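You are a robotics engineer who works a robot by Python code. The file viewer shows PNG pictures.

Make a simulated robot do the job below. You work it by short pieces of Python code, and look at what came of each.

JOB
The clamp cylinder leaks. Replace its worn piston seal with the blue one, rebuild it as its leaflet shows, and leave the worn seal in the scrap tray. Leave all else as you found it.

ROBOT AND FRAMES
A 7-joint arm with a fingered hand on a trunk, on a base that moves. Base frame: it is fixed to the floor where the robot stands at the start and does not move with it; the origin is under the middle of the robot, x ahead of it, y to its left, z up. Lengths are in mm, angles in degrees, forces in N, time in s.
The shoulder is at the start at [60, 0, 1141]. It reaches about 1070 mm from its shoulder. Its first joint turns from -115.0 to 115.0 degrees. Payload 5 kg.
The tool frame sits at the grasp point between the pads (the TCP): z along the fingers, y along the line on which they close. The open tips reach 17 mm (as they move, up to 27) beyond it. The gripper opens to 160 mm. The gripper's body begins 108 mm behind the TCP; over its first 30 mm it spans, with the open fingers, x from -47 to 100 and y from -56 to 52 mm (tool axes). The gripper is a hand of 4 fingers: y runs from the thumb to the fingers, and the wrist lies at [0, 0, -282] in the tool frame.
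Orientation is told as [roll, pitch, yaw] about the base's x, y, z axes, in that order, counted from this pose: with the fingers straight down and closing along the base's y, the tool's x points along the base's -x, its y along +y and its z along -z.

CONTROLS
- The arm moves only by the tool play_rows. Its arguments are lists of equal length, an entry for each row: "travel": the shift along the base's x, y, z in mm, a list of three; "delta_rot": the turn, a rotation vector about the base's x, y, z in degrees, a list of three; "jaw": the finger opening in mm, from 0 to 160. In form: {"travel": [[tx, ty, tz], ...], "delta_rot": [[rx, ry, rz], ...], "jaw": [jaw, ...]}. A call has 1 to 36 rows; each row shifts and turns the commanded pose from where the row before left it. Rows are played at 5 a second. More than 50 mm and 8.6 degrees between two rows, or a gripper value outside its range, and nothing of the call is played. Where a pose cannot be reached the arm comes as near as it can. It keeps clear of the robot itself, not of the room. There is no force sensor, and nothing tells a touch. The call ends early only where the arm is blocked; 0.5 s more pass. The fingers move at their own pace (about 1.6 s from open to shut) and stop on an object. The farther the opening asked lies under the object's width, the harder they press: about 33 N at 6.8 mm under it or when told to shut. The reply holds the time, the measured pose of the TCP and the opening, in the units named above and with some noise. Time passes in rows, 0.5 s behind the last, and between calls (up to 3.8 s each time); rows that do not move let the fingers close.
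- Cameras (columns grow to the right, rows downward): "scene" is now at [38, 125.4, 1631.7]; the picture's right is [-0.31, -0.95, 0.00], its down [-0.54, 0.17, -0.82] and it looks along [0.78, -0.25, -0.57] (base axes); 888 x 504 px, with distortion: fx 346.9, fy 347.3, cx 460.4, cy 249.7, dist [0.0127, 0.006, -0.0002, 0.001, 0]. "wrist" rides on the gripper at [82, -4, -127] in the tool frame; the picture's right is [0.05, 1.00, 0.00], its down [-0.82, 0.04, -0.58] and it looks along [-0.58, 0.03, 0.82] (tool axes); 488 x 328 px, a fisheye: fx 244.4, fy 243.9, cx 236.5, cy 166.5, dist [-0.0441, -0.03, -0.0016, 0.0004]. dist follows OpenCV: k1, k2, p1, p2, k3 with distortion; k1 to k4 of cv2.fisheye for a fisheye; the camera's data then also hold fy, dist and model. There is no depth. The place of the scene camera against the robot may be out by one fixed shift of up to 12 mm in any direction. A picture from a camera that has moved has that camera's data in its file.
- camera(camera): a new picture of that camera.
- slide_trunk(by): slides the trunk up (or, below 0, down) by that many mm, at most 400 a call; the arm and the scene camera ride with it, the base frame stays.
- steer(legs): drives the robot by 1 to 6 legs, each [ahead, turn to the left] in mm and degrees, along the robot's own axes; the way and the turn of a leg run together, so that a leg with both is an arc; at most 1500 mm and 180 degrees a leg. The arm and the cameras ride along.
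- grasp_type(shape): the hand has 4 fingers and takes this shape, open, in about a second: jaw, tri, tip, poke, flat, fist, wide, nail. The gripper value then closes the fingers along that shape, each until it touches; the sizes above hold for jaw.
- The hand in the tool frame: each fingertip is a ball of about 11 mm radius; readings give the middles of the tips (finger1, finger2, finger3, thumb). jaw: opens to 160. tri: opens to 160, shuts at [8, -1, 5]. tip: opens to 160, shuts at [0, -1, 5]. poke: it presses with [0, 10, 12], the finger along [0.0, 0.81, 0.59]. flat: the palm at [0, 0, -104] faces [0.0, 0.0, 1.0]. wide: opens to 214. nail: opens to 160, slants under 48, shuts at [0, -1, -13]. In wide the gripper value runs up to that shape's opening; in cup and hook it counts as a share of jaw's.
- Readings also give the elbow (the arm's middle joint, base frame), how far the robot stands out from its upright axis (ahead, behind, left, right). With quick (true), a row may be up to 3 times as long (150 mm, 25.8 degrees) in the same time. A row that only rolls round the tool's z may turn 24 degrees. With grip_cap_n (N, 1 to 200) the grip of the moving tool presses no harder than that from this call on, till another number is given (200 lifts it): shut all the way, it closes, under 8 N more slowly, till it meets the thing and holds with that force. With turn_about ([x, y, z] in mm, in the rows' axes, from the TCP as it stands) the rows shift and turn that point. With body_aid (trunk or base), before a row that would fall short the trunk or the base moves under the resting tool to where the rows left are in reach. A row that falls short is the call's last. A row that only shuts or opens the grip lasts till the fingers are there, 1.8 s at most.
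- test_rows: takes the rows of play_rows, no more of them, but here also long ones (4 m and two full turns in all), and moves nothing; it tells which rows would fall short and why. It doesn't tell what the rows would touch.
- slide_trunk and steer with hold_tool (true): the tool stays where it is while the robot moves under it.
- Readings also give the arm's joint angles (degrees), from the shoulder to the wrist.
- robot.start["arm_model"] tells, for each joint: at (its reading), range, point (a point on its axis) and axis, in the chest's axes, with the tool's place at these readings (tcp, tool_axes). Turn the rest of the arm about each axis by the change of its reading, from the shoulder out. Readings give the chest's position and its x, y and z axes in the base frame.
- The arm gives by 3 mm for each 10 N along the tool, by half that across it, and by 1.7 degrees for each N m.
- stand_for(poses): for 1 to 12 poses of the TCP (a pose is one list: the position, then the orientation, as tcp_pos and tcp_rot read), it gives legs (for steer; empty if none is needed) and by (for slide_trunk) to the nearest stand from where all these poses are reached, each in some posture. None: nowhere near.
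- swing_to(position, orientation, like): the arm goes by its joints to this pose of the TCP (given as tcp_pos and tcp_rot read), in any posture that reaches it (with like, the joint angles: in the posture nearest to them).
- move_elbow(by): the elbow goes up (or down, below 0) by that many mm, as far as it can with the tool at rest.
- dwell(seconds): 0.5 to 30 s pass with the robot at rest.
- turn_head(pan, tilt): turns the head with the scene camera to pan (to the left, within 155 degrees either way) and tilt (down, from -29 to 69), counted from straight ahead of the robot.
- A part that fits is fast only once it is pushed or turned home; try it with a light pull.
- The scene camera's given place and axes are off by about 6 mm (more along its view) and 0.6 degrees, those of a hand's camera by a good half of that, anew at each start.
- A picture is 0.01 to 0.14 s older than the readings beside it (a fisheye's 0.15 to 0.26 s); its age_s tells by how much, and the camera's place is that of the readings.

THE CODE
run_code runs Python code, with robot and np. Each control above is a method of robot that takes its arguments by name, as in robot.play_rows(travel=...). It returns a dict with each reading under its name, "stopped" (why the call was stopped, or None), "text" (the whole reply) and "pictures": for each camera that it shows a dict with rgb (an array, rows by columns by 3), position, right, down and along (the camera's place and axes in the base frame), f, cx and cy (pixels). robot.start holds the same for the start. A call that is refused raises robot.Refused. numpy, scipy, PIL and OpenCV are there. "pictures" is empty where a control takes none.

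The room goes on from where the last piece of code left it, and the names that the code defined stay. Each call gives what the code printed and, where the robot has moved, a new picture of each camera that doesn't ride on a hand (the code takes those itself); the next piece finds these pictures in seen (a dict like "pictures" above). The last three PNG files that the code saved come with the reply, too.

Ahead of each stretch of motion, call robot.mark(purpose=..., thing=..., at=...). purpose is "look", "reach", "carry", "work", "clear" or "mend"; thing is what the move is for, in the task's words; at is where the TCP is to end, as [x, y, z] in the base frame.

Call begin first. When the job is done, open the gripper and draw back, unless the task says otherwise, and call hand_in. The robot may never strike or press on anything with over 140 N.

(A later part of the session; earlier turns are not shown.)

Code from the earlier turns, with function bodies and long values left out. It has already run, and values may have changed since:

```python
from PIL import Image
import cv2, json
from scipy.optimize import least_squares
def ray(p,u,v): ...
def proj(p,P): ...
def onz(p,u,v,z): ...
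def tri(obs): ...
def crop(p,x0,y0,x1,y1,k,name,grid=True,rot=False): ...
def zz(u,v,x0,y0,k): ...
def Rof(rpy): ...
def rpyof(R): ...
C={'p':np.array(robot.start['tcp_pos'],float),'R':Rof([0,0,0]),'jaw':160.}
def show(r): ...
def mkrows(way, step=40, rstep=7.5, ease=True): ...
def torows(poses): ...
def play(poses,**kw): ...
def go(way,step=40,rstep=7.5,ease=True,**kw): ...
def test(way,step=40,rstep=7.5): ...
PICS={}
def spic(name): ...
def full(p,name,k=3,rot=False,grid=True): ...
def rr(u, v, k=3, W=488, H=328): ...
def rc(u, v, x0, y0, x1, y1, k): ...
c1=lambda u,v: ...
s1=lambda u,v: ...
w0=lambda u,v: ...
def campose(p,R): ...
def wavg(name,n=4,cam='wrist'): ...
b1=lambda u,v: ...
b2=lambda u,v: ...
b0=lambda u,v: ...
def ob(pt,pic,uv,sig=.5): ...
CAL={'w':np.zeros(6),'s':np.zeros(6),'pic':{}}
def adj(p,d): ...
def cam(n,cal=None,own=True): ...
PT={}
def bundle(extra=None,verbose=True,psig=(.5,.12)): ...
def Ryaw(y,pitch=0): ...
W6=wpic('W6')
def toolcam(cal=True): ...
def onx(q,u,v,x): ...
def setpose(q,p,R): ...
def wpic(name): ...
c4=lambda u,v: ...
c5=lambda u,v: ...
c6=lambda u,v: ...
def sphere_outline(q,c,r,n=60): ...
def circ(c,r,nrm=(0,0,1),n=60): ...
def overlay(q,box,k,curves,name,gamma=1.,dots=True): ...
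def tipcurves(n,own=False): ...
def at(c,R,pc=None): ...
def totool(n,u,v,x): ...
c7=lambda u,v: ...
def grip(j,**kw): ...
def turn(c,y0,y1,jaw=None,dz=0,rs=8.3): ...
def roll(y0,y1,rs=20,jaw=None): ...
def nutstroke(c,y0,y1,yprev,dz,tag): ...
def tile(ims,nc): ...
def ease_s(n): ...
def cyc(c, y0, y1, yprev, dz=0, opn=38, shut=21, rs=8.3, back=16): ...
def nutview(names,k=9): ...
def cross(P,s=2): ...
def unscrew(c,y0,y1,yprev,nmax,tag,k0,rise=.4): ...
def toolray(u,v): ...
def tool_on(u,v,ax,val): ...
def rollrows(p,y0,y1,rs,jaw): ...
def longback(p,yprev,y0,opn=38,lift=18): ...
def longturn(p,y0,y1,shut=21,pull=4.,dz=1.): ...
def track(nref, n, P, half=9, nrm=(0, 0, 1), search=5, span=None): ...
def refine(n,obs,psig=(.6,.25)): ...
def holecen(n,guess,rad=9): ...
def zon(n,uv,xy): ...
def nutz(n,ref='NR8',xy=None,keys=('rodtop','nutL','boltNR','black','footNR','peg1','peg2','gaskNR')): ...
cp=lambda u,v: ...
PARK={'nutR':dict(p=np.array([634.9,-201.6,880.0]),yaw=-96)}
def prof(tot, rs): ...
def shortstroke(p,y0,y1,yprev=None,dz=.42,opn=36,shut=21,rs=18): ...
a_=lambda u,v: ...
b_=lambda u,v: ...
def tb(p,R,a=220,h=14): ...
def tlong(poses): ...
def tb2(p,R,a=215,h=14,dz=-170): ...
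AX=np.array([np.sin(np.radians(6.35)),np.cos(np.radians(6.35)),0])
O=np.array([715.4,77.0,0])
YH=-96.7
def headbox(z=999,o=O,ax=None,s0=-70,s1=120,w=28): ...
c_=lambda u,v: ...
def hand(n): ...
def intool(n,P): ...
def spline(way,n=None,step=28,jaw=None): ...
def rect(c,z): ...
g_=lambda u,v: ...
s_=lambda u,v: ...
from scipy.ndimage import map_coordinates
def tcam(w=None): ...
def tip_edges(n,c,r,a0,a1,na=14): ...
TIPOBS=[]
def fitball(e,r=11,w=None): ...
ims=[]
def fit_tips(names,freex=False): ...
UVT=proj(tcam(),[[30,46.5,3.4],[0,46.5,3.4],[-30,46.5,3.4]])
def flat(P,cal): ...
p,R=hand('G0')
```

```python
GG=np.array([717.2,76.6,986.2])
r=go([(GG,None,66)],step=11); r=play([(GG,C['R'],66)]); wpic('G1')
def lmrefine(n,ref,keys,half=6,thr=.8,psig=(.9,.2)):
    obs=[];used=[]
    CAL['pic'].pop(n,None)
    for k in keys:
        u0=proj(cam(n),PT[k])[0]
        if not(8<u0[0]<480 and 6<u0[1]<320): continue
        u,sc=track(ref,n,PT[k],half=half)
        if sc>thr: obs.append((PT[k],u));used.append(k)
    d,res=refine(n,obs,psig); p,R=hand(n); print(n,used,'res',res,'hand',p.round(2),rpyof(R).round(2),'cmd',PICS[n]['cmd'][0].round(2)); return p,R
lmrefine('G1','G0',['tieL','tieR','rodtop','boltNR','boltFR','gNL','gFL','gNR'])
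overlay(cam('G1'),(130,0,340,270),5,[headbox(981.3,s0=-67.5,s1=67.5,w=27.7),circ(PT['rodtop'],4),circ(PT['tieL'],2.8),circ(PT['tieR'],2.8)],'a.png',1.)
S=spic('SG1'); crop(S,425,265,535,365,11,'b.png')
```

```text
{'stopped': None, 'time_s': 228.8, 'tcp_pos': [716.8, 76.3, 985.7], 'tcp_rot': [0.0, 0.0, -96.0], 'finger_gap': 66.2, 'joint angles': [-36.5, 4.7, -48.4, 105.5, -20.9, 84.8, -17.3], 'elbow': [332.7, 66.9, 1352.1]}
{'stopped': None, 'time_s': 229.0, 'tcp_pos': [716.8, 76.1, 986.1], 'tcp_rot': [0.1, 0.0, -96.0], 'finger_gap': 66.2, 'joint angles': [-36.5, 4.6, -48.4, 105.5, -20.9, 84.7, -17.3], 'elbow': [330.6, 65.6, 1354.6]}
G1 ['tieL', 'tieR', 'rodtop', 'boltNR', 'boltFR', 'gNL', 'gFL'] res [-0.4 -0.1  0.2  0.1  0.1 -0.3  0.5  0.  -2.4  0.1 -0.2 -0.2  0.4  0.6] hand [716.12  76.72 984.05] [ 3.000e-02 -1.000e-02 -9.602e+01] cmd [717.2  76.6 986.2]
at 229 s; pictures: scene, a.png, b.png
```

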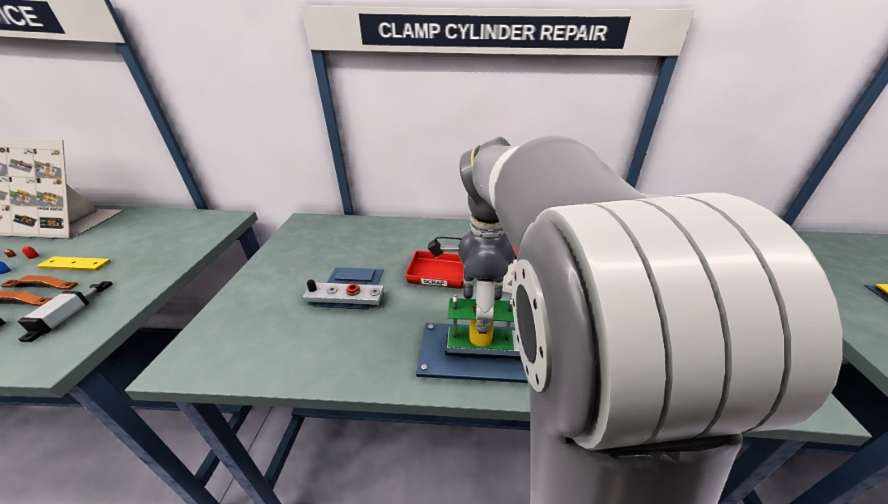

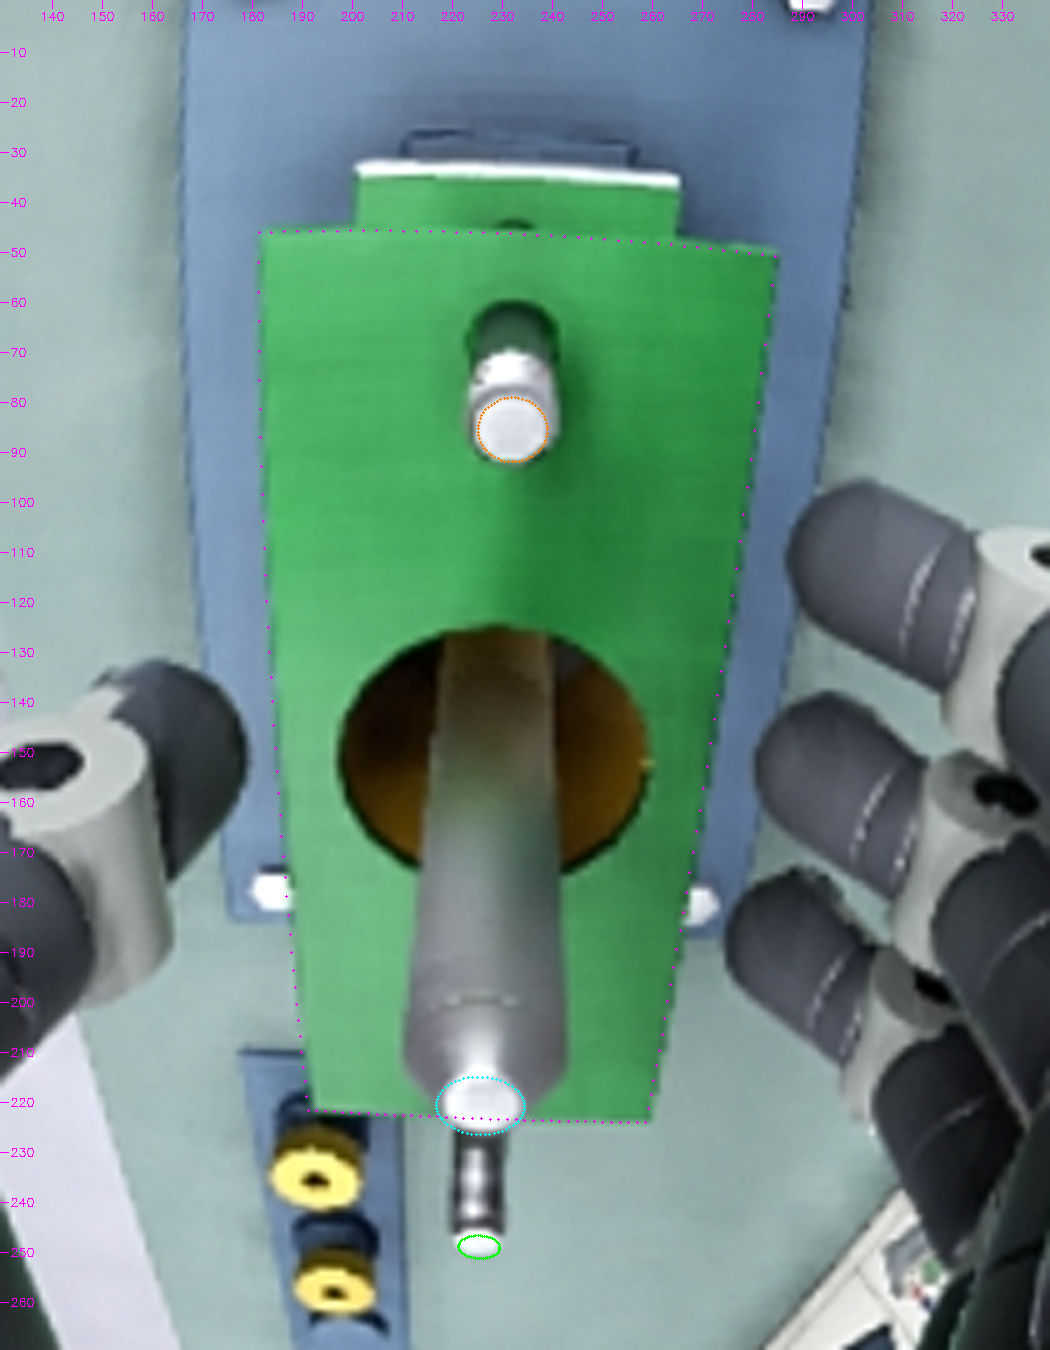

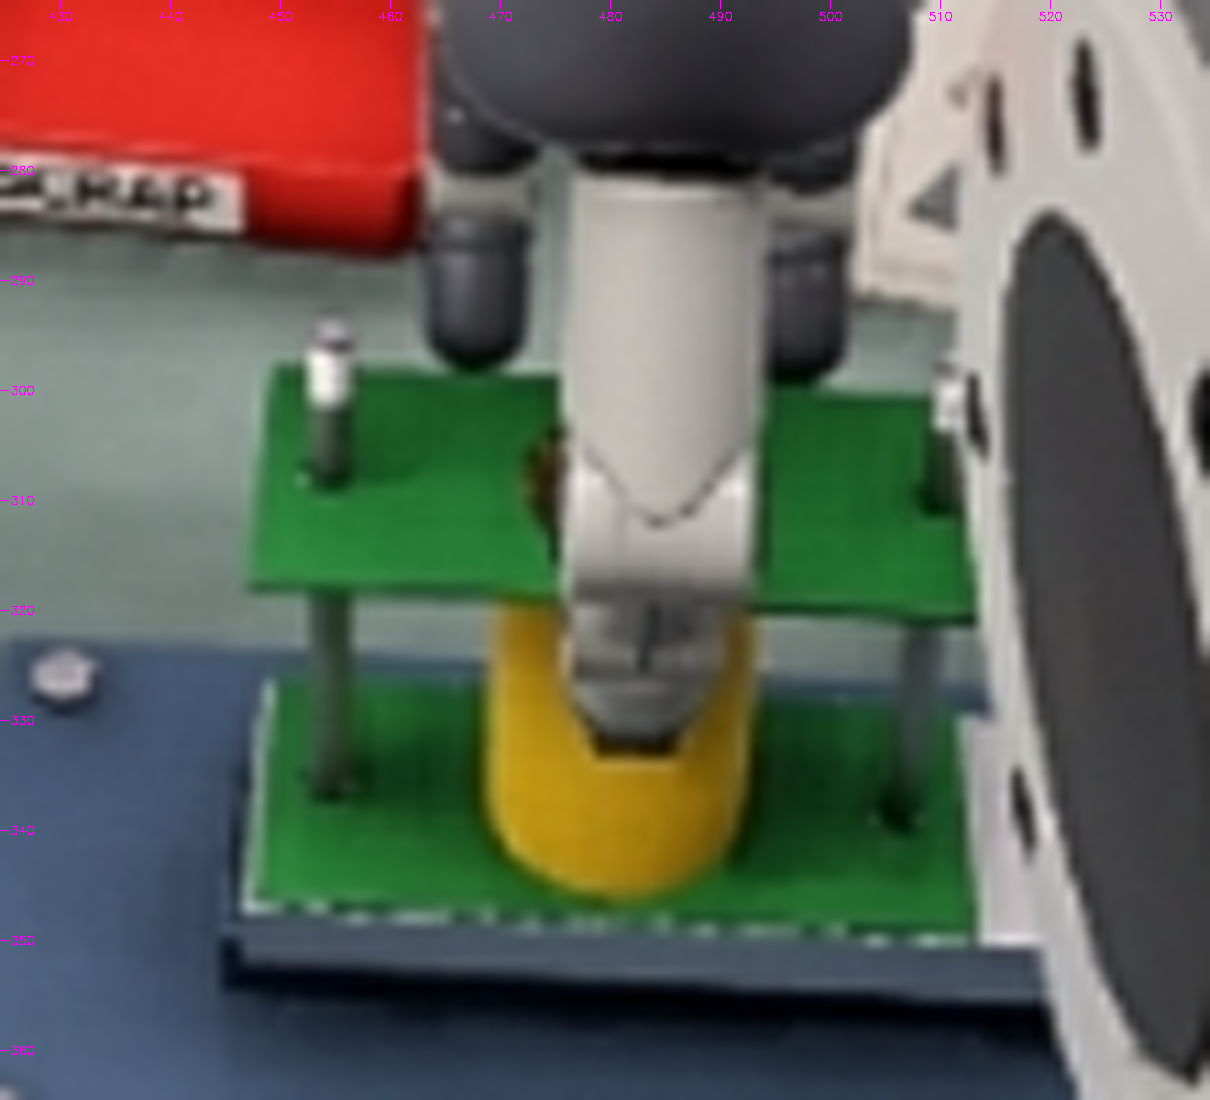

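```python
p=GG+[.3,0,1.0]
r=play([(p,C['R'],66),(p,C['R'],44),(p,C['R'],44),(p,C['R'],44)],grip_cap_n=10); print(r['fingertips']); wpic('G2')
GGRIP=p.copy()
robot.mark(purpose='carry',thing='upper gasket',at=[638.5,-169,887])
r=play([(p+[0,0,z],C['R'],44) for z in (2,5,8,10,10)]); print(r['fingertips']); wpic('G3')
a=overlay(cam('G2'),(150,20,320,265),5,[],None,1.);b=overlay(cam('G3'),(150,20,320,265),5,[],None,1.)
Image.fromarray(tile([a,b],2)).save('a.png')
S=spic('SG3'); crop(S,425,265,535,365,11,'b.png')
```

```text
{'stopped': None, 'time_s': 230.8, 'tcp_pos': [715.3, 76.6, 986.9], 'tcp_rot': [0.1, 0.0, -96.0], 'finger_gap': 51.7, 'joint angles': [-36.5, 4.6, -48.4, 105.4, -21.0, 84.9, -17.3], 'elbow': [330.6, 65.6, 1354.6]}
[[29.5, 38.2, 5.7], [-0.2, 36.0, 4.6], [-29.9, 36.2, 5.7], [-0.3, -38.0, 4.1]]
{'stopped': None, 'time_s': 231.9, 'tcp_pos': [716.3, 75.5, 997.1], 'tcp_rot': [0.1, 0.0, -96.0], 'finger_gap': 51.7, 'joint angles': [-36.5, 4.1, -48.3, 104.3, -22.0, 86.6, -17.7], 'elbow': [328.4, 60.4, 1352.2]}
[[29.5, 38.2, 5.7], [-0.2, 36.0, 4.6], [-29.9, 36.2, 5.7], [-0.3, -38.0, 4.1]]
at 232 s; pictures: scene, a.png, b.png
```

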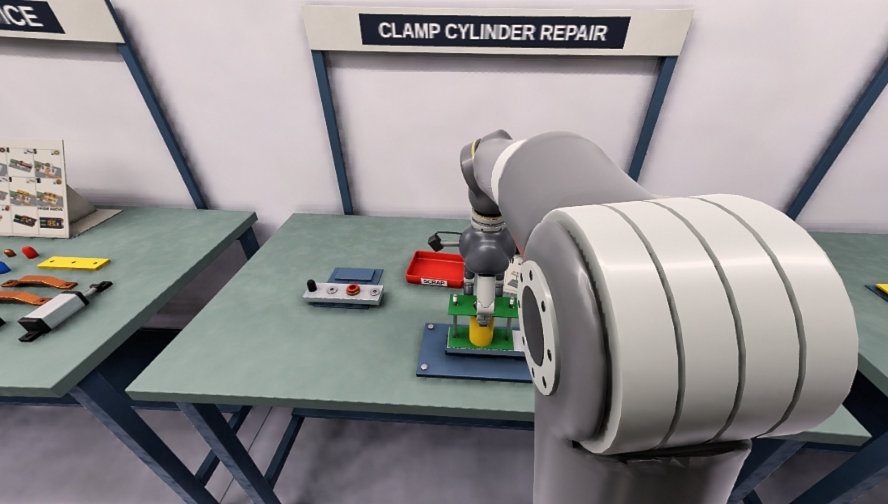

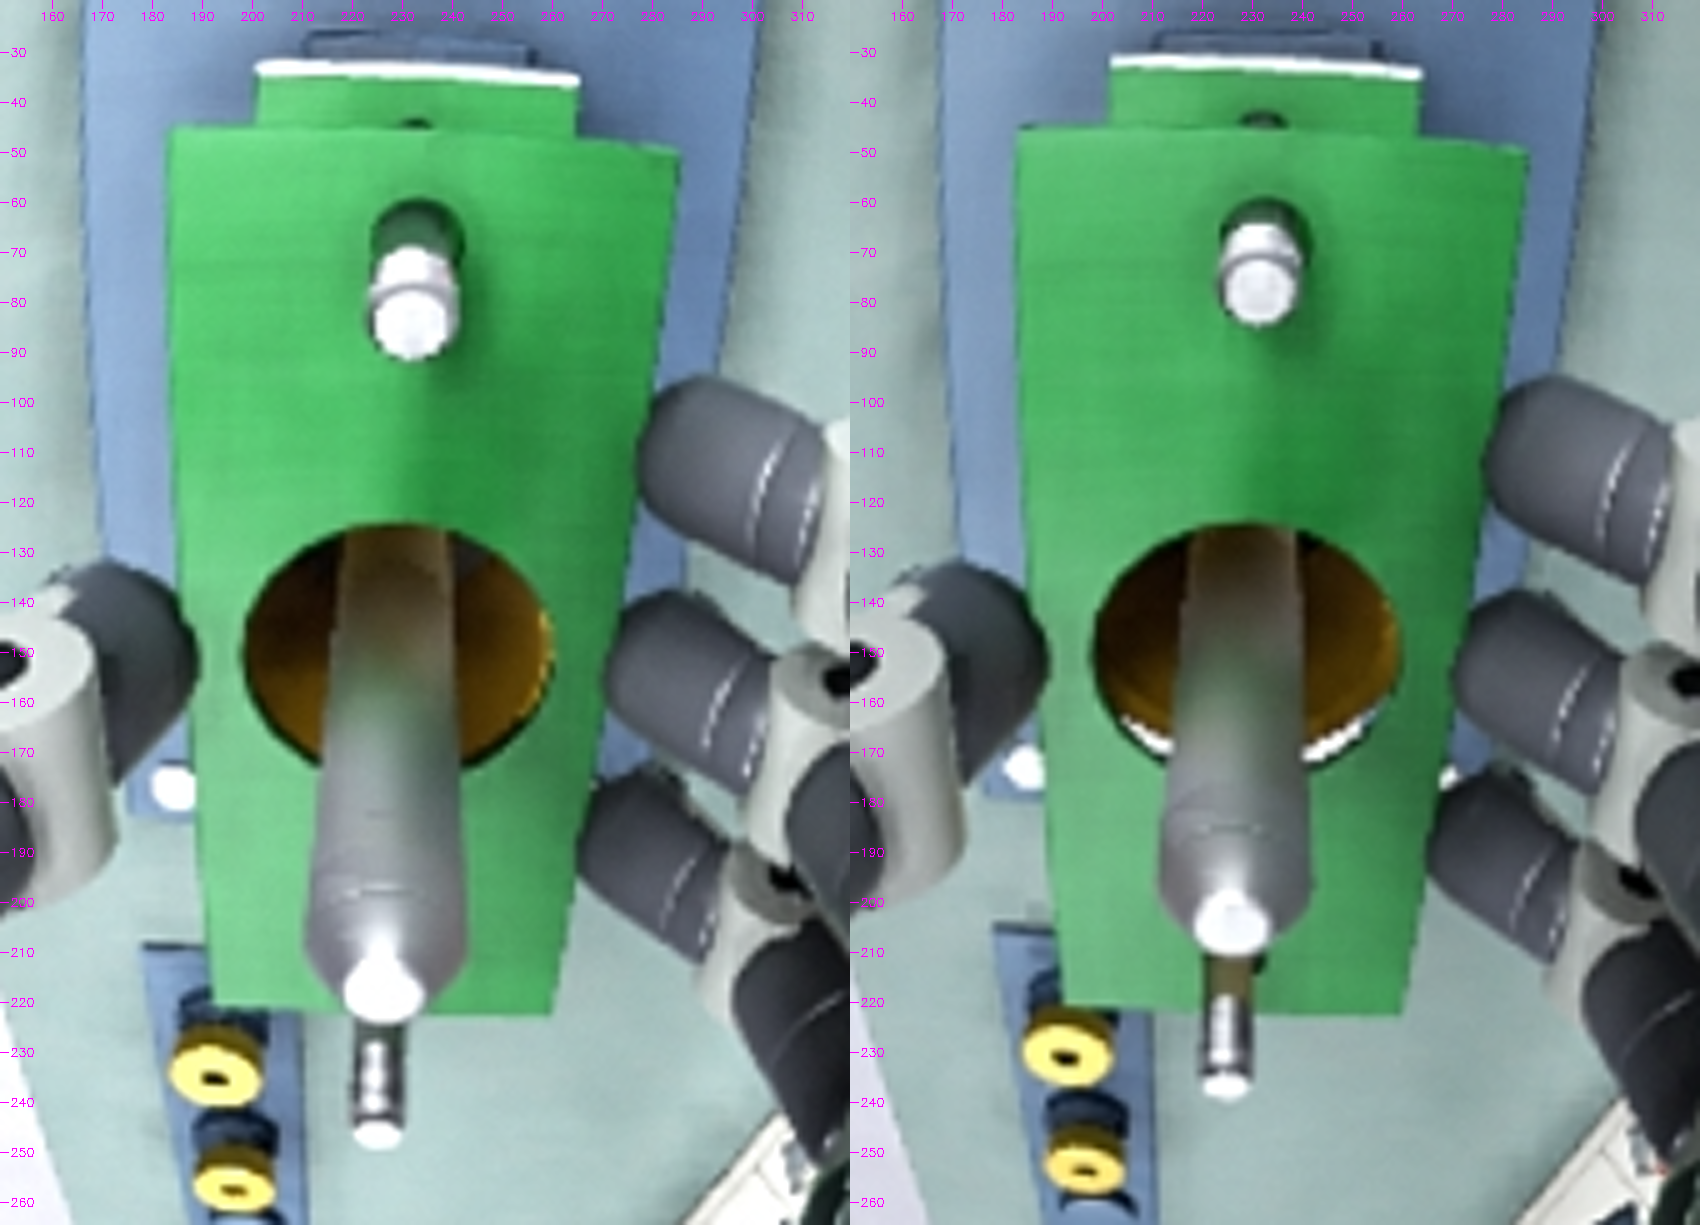

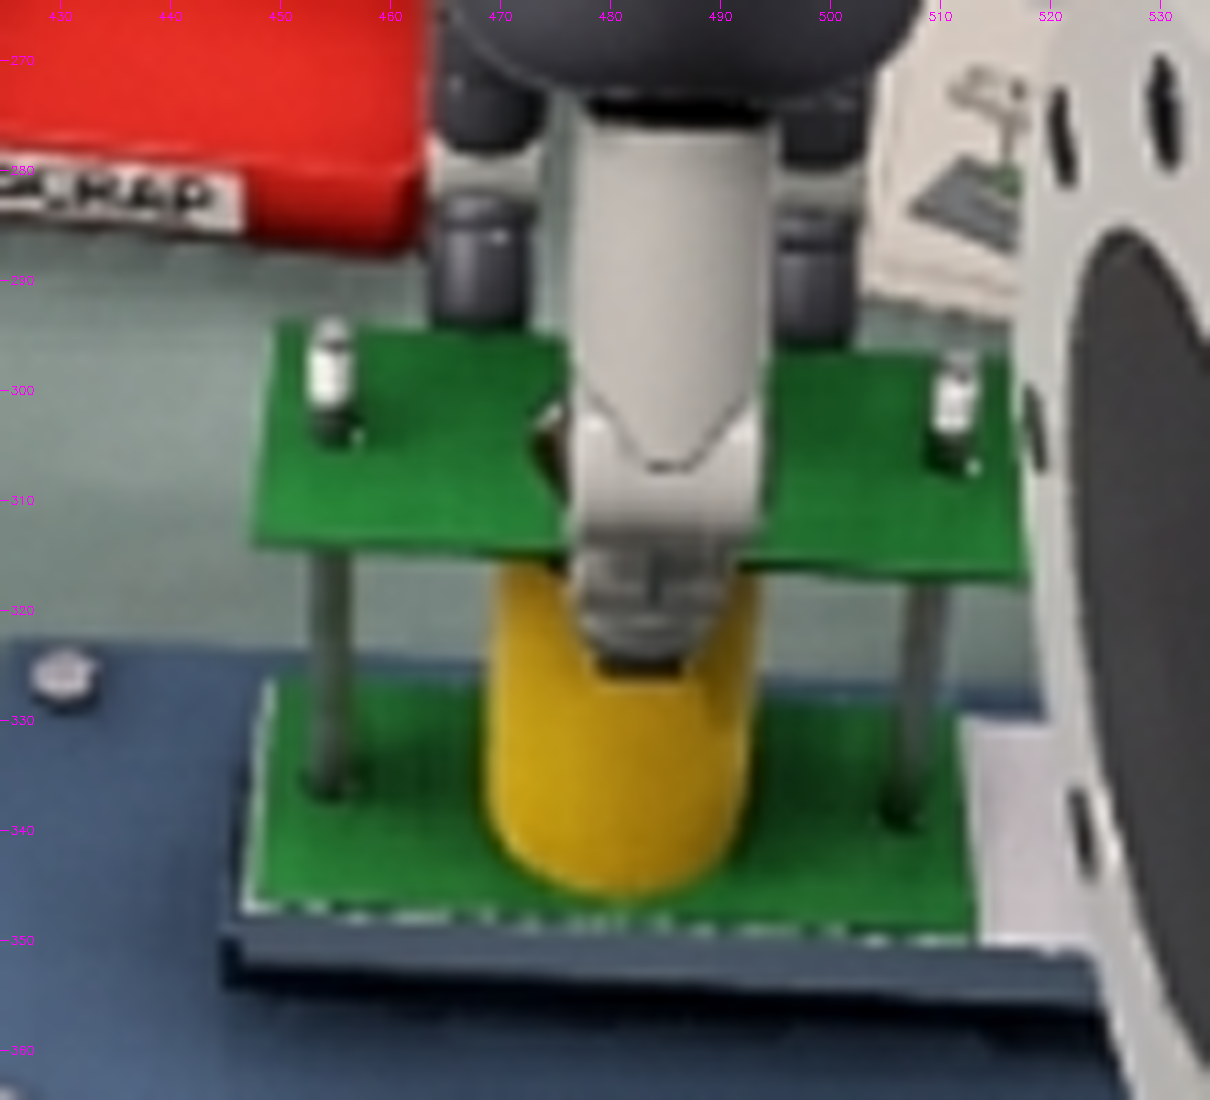

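```python
r=go([(p+[0,0,70],None,44)],step=9); wpic('G4')
GP=np.array([638.3,-168.8,887.6])+7*AX+[1.6,0,0]
ps=spline([(p+[-3,-12,84],None,None),([690,-40,1055],None,None),(GP+[3,8,70],None,None),(GP+[0,0,18],None,None)],step=30)
r=play(ps+[ps[-1]]); print(C['p'])
wpic('G5')
a=overlay(cam('G4'),(150,0,320,265),5,[],None,1.);b=overlay(cam('G5'),(150,0,320,265),5,[circ([641.6,-136.2,881],14.3),circ([635,-201.4,881],14.3),circ(PT['peg3'],15.5)],None,1.)
Image.fromarray(tile([a,b],2)).save('a.png')
S=spic('SG5'); crop(S,430,270,560,390,10,'b.png')
```

```text
{'stopped': None, 'time_s': 233.8, 'tcp_pos': [717.2, 75.4, 1057.8], 'tcp_rot': [0.1, 0.0, -96.0], 'finger_gap': 51.7, 'joint angles': [-36.1, 2.6, -47.4, 96.6, -28.0, 98.0, -21.2], 'elbow': [321.9, 56.1, 1355.6]}
{'stopped': None, 'time_s': 237.3, 'tcp_pos': [639.3, -162.5, 905.1], 'tcp_rot': [0.1, 0.0, -96.0], 'finger_gap': 51.8, 'joint angles': [-19.4, 8.2, -66.6, 117.5, -10.5, 69.9, -50.5], 'elbow': [349.3, 50.5, 1356.0]}
[ 640.67421165 -161.84294629  905.6       ]
at 237 s; pictures: scene, a.png, b.png
```

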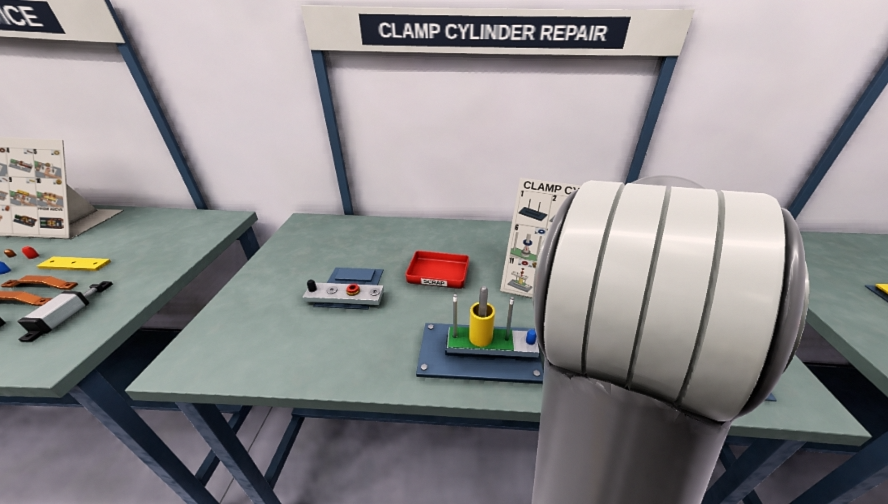

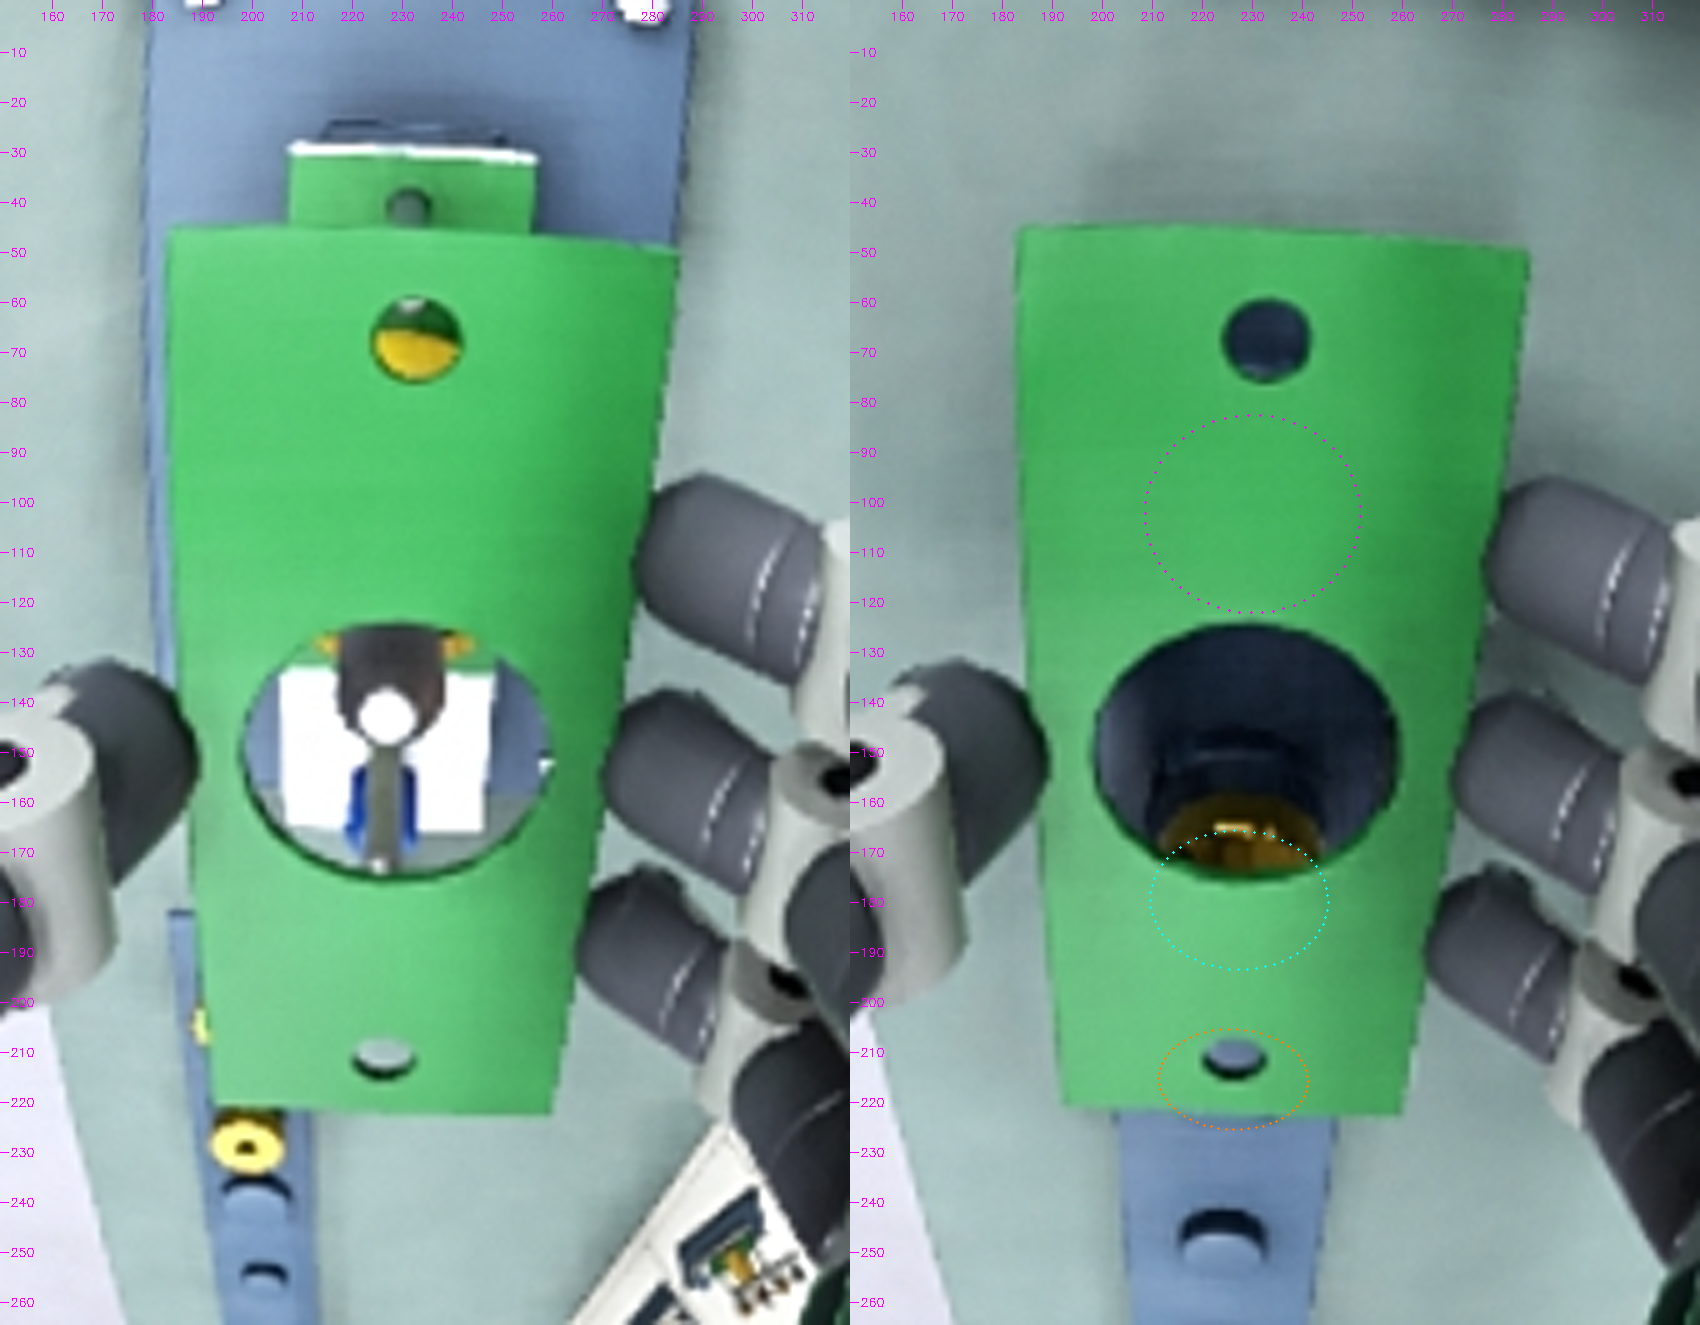

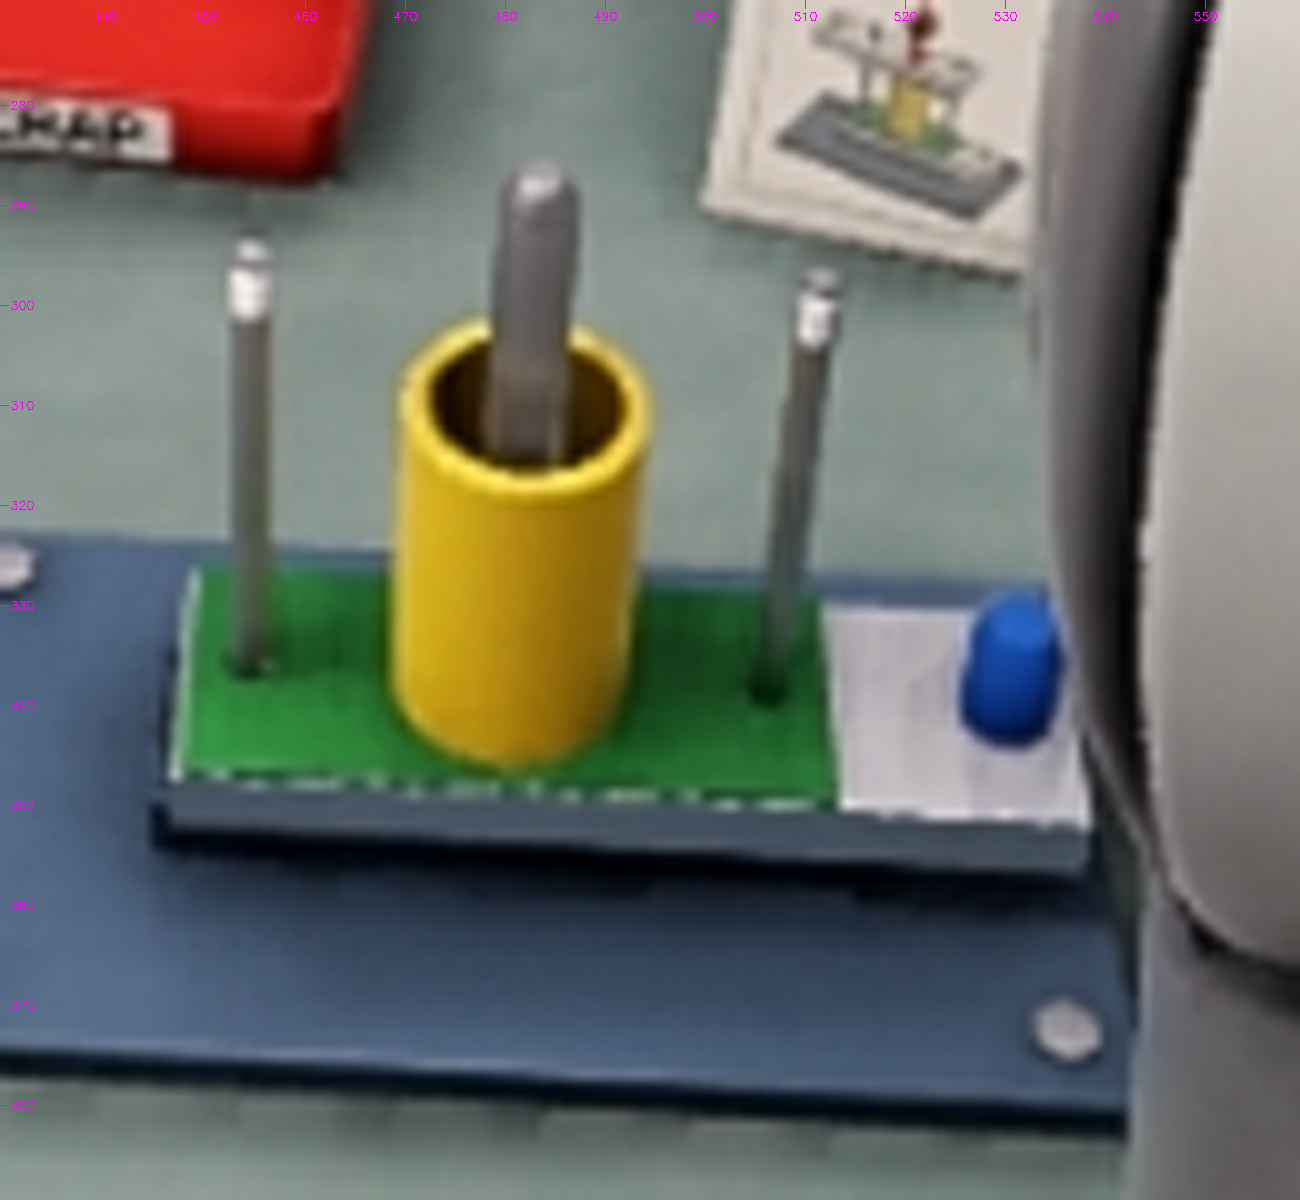

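```python
GP=GP+[0,0,-1.0]
r=go([(GP+[0,0,3],None,44)],step=6)
r=play([(GP+[0,0,1.5],C['R'],44),(GP,C['R'],44),(GP,C['R'],44)]); wpic('G6')
PARK['gasket']=dict(p=GP.copy(),yaw=YH)
robot.mark(purpose='clear',thing='upper gasket',at=list(GP+[0,0,35]))
r=play([(GP,C['R'],68),(GP,C['R'],68)]); wpic('G7')
a=overlay(cam('G6'),(150,20,320,265),5,[],None,1.);b=overlay(cam('G7'),(150,20,320,265),5,[],None,1.)
Image.fromarray(tile([a,b],2)).save('a.png')
```

```text
{'stopped': None, 'time_s': 238.5, 'tcp_pos': [639.0, -163.4, 890.7], 'tcp_rot': [0.1, 0.0, -96.0], 'finger_gap': 51.4, 'joint angles': [-17.8, 9.9, -65.7, 118.8, -7.7, 67.5, -51.6], 'elbow': [359.5, 54.0, 1349.9]}
{'stopped': None, 'time_s': 239.3, 'tcp_pos': [639.7, -163.1, 886.6], 'tcp_rot': [0.1, 0.0, -96.0], 'finger_gap': 51.4, 'joint angles': [-17.4, 10.4, -65.4, 119.1, -6.9, 66.9, -52.0], 'elbow': [361.6, 56.2, 1350.1]}
{'stopped': None, 'time_s': 240.6, 'tcp_pos': [639.7, -163.1, 886.4], 'tcp_rot': [0.1, 0.0, -96.0], 'finger_gap': 66.9, 'joint angles': [-17.4, 10.4, -65.4, 119.1, -6.9, 66.8, -52.0], 'elbow': [361.6, 56.2, 1350.1]}
at 241 s; pictures: scene, a.png
```

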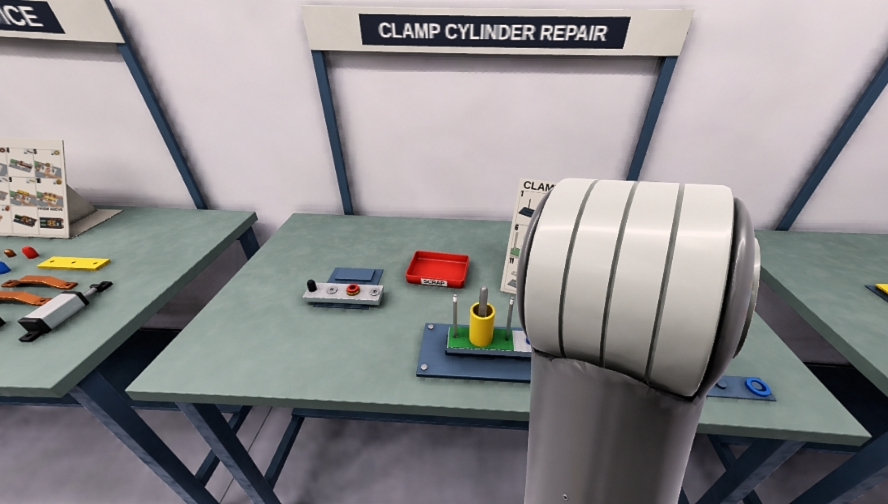

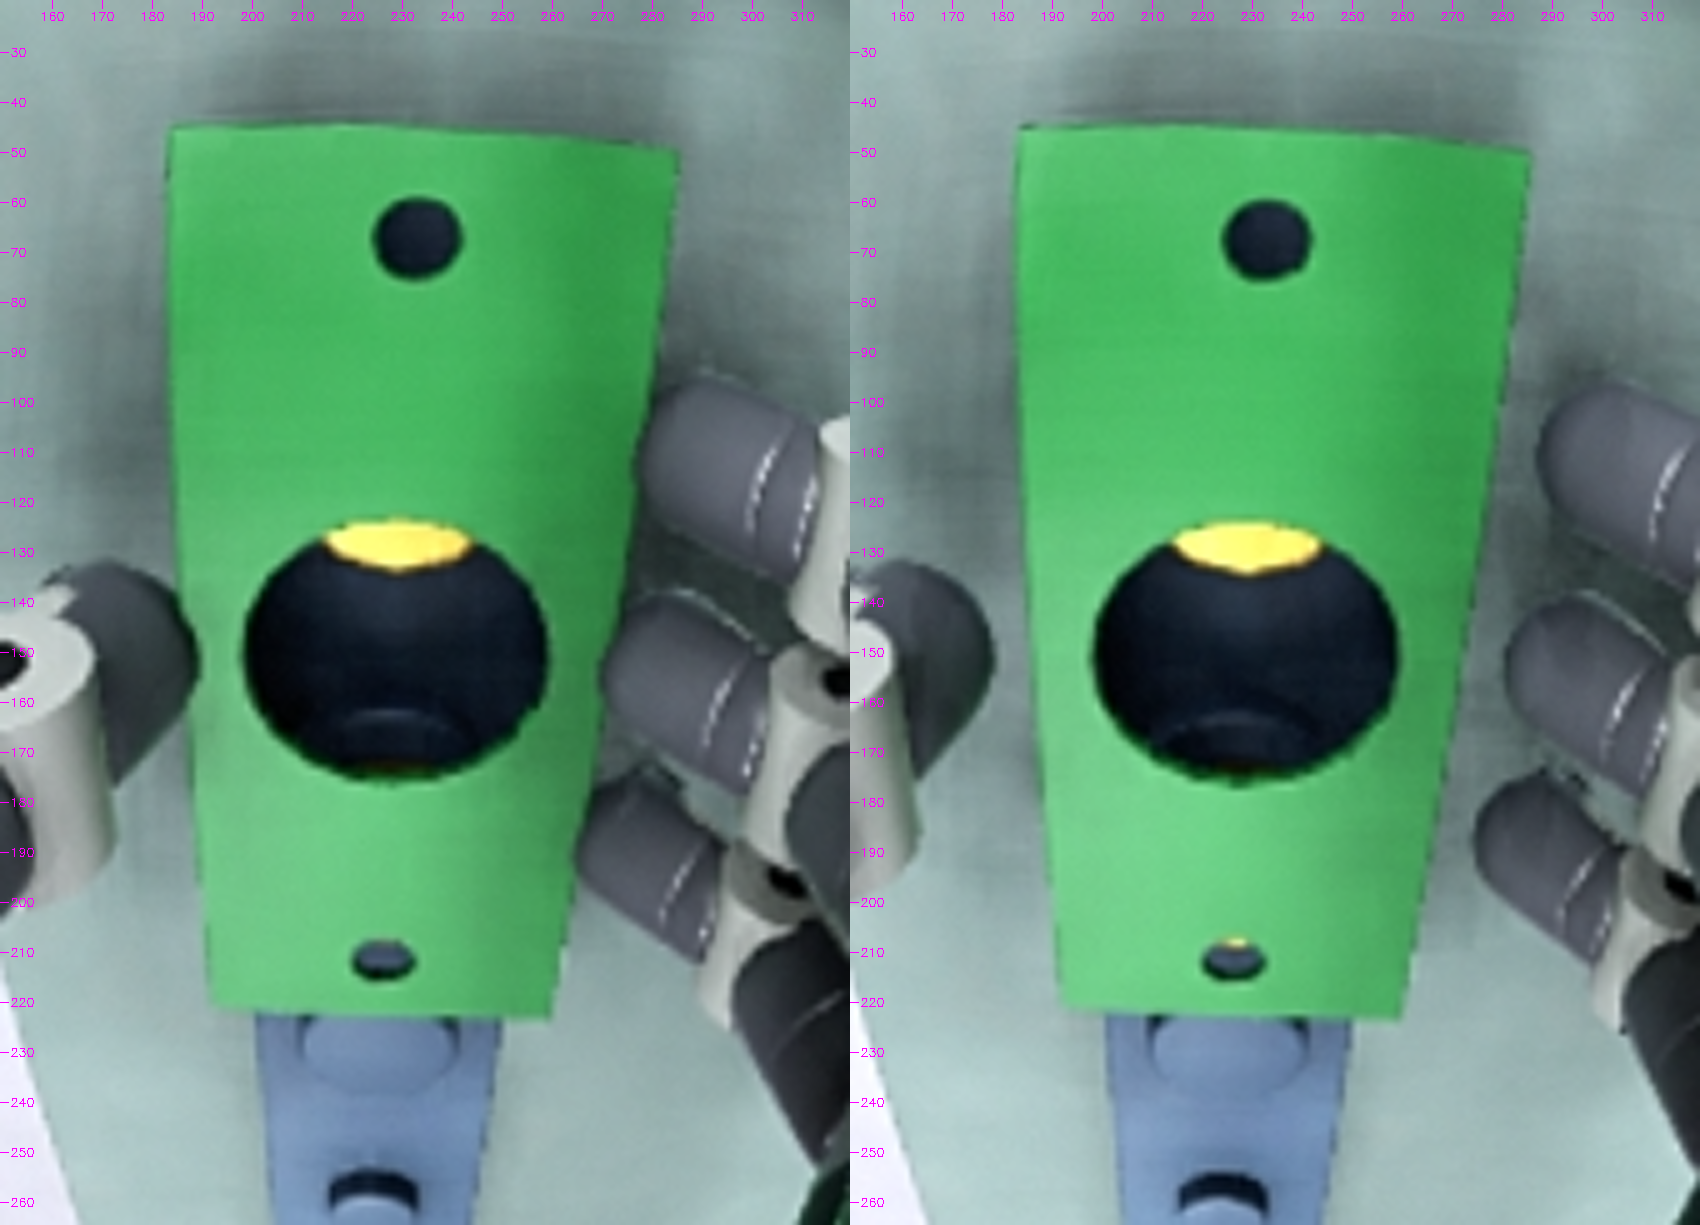

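```python
BG=np.array([717.3,76.7,971.0])
robot.mark(purpose='reach',thing='barrel',at=list(BG))
ps=spline([(GP+[1,2,35],None,68),([675,-70,1030],None,66),([708,45,1072],None,64),(BG+[0,-2,80],None,64),(BG+[0,0,45],None,62)],step=38)
r=play(ps); wpic('B0')
r=go([(BG,None,62)],step=13); r=play([(BG,C['R'],62)]); wpic('B1')
lmrefine('B1','G1',['tieL','tieR','rodtop','boltNR'])
overlay(cam('B1'),(150,0,320,290),5,[circ(O+[0,0,980],24),circ(O+[0,0,980],20),circ(O+[0,0,897],24),circ(PT['rodtop'],4),circ(PT['tieL'],2.8),circ(PT['tieR'],2.8)],'a.png',1.)
crop(PICS['B0'],170,20,300,200,8,'b.png')
```

```text
{'stopped': None, 'time_s': 243.6, 'tcp_pos': [716.8, 76.4, 1015.6], 'tcp_rot': [0.0, 0.0, -96.0], 'finger_gap': 62.4, 'joint angles': [-34.5, 3.6, -46.0, 101.8, -24.0, 90.3, -18.6], 'elbow': [326.8, 59.2, 1354.6]}
{'stopped': None, 'time_s': 245.0, 'tcp_pos': [717.2, 76.2, 970.5], 'tcp_rot': [0.0, 0.0, -96.0], 'finger_gap': 62.5, 'joint angles': [-38.7, 5.7, -51.3, 107.2, -18.7, 82.0, -17.4], 'elbow': [333.5, 72.0, 1352.4]}
{'stopped': None, 'time_s': 245.3, 'tcp_pos': [716.7, 76.1, 970.8], 'tcp_rot': [0.1, 0.0, -96.0], 'finger_gap': 62.5, 'joint angles': [-38.7, 5.6, -51.2, 107.1, -18.8, 82.1, -17.4], 'elbow': [332.5, 72.6, 1352.2]}
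B1 ['tieR', 'rodtop', 'boltNR'] res [ 0.  -0.1  0.  -0.1 -0.2  0.3] hand [715.96  76.47 969.69] [-8.000e-02 -8.000e-02 -9.605e+01] cmd [717.3  76.7 971. ]
at 245 s; pictures: scene, a.png, b.png
```

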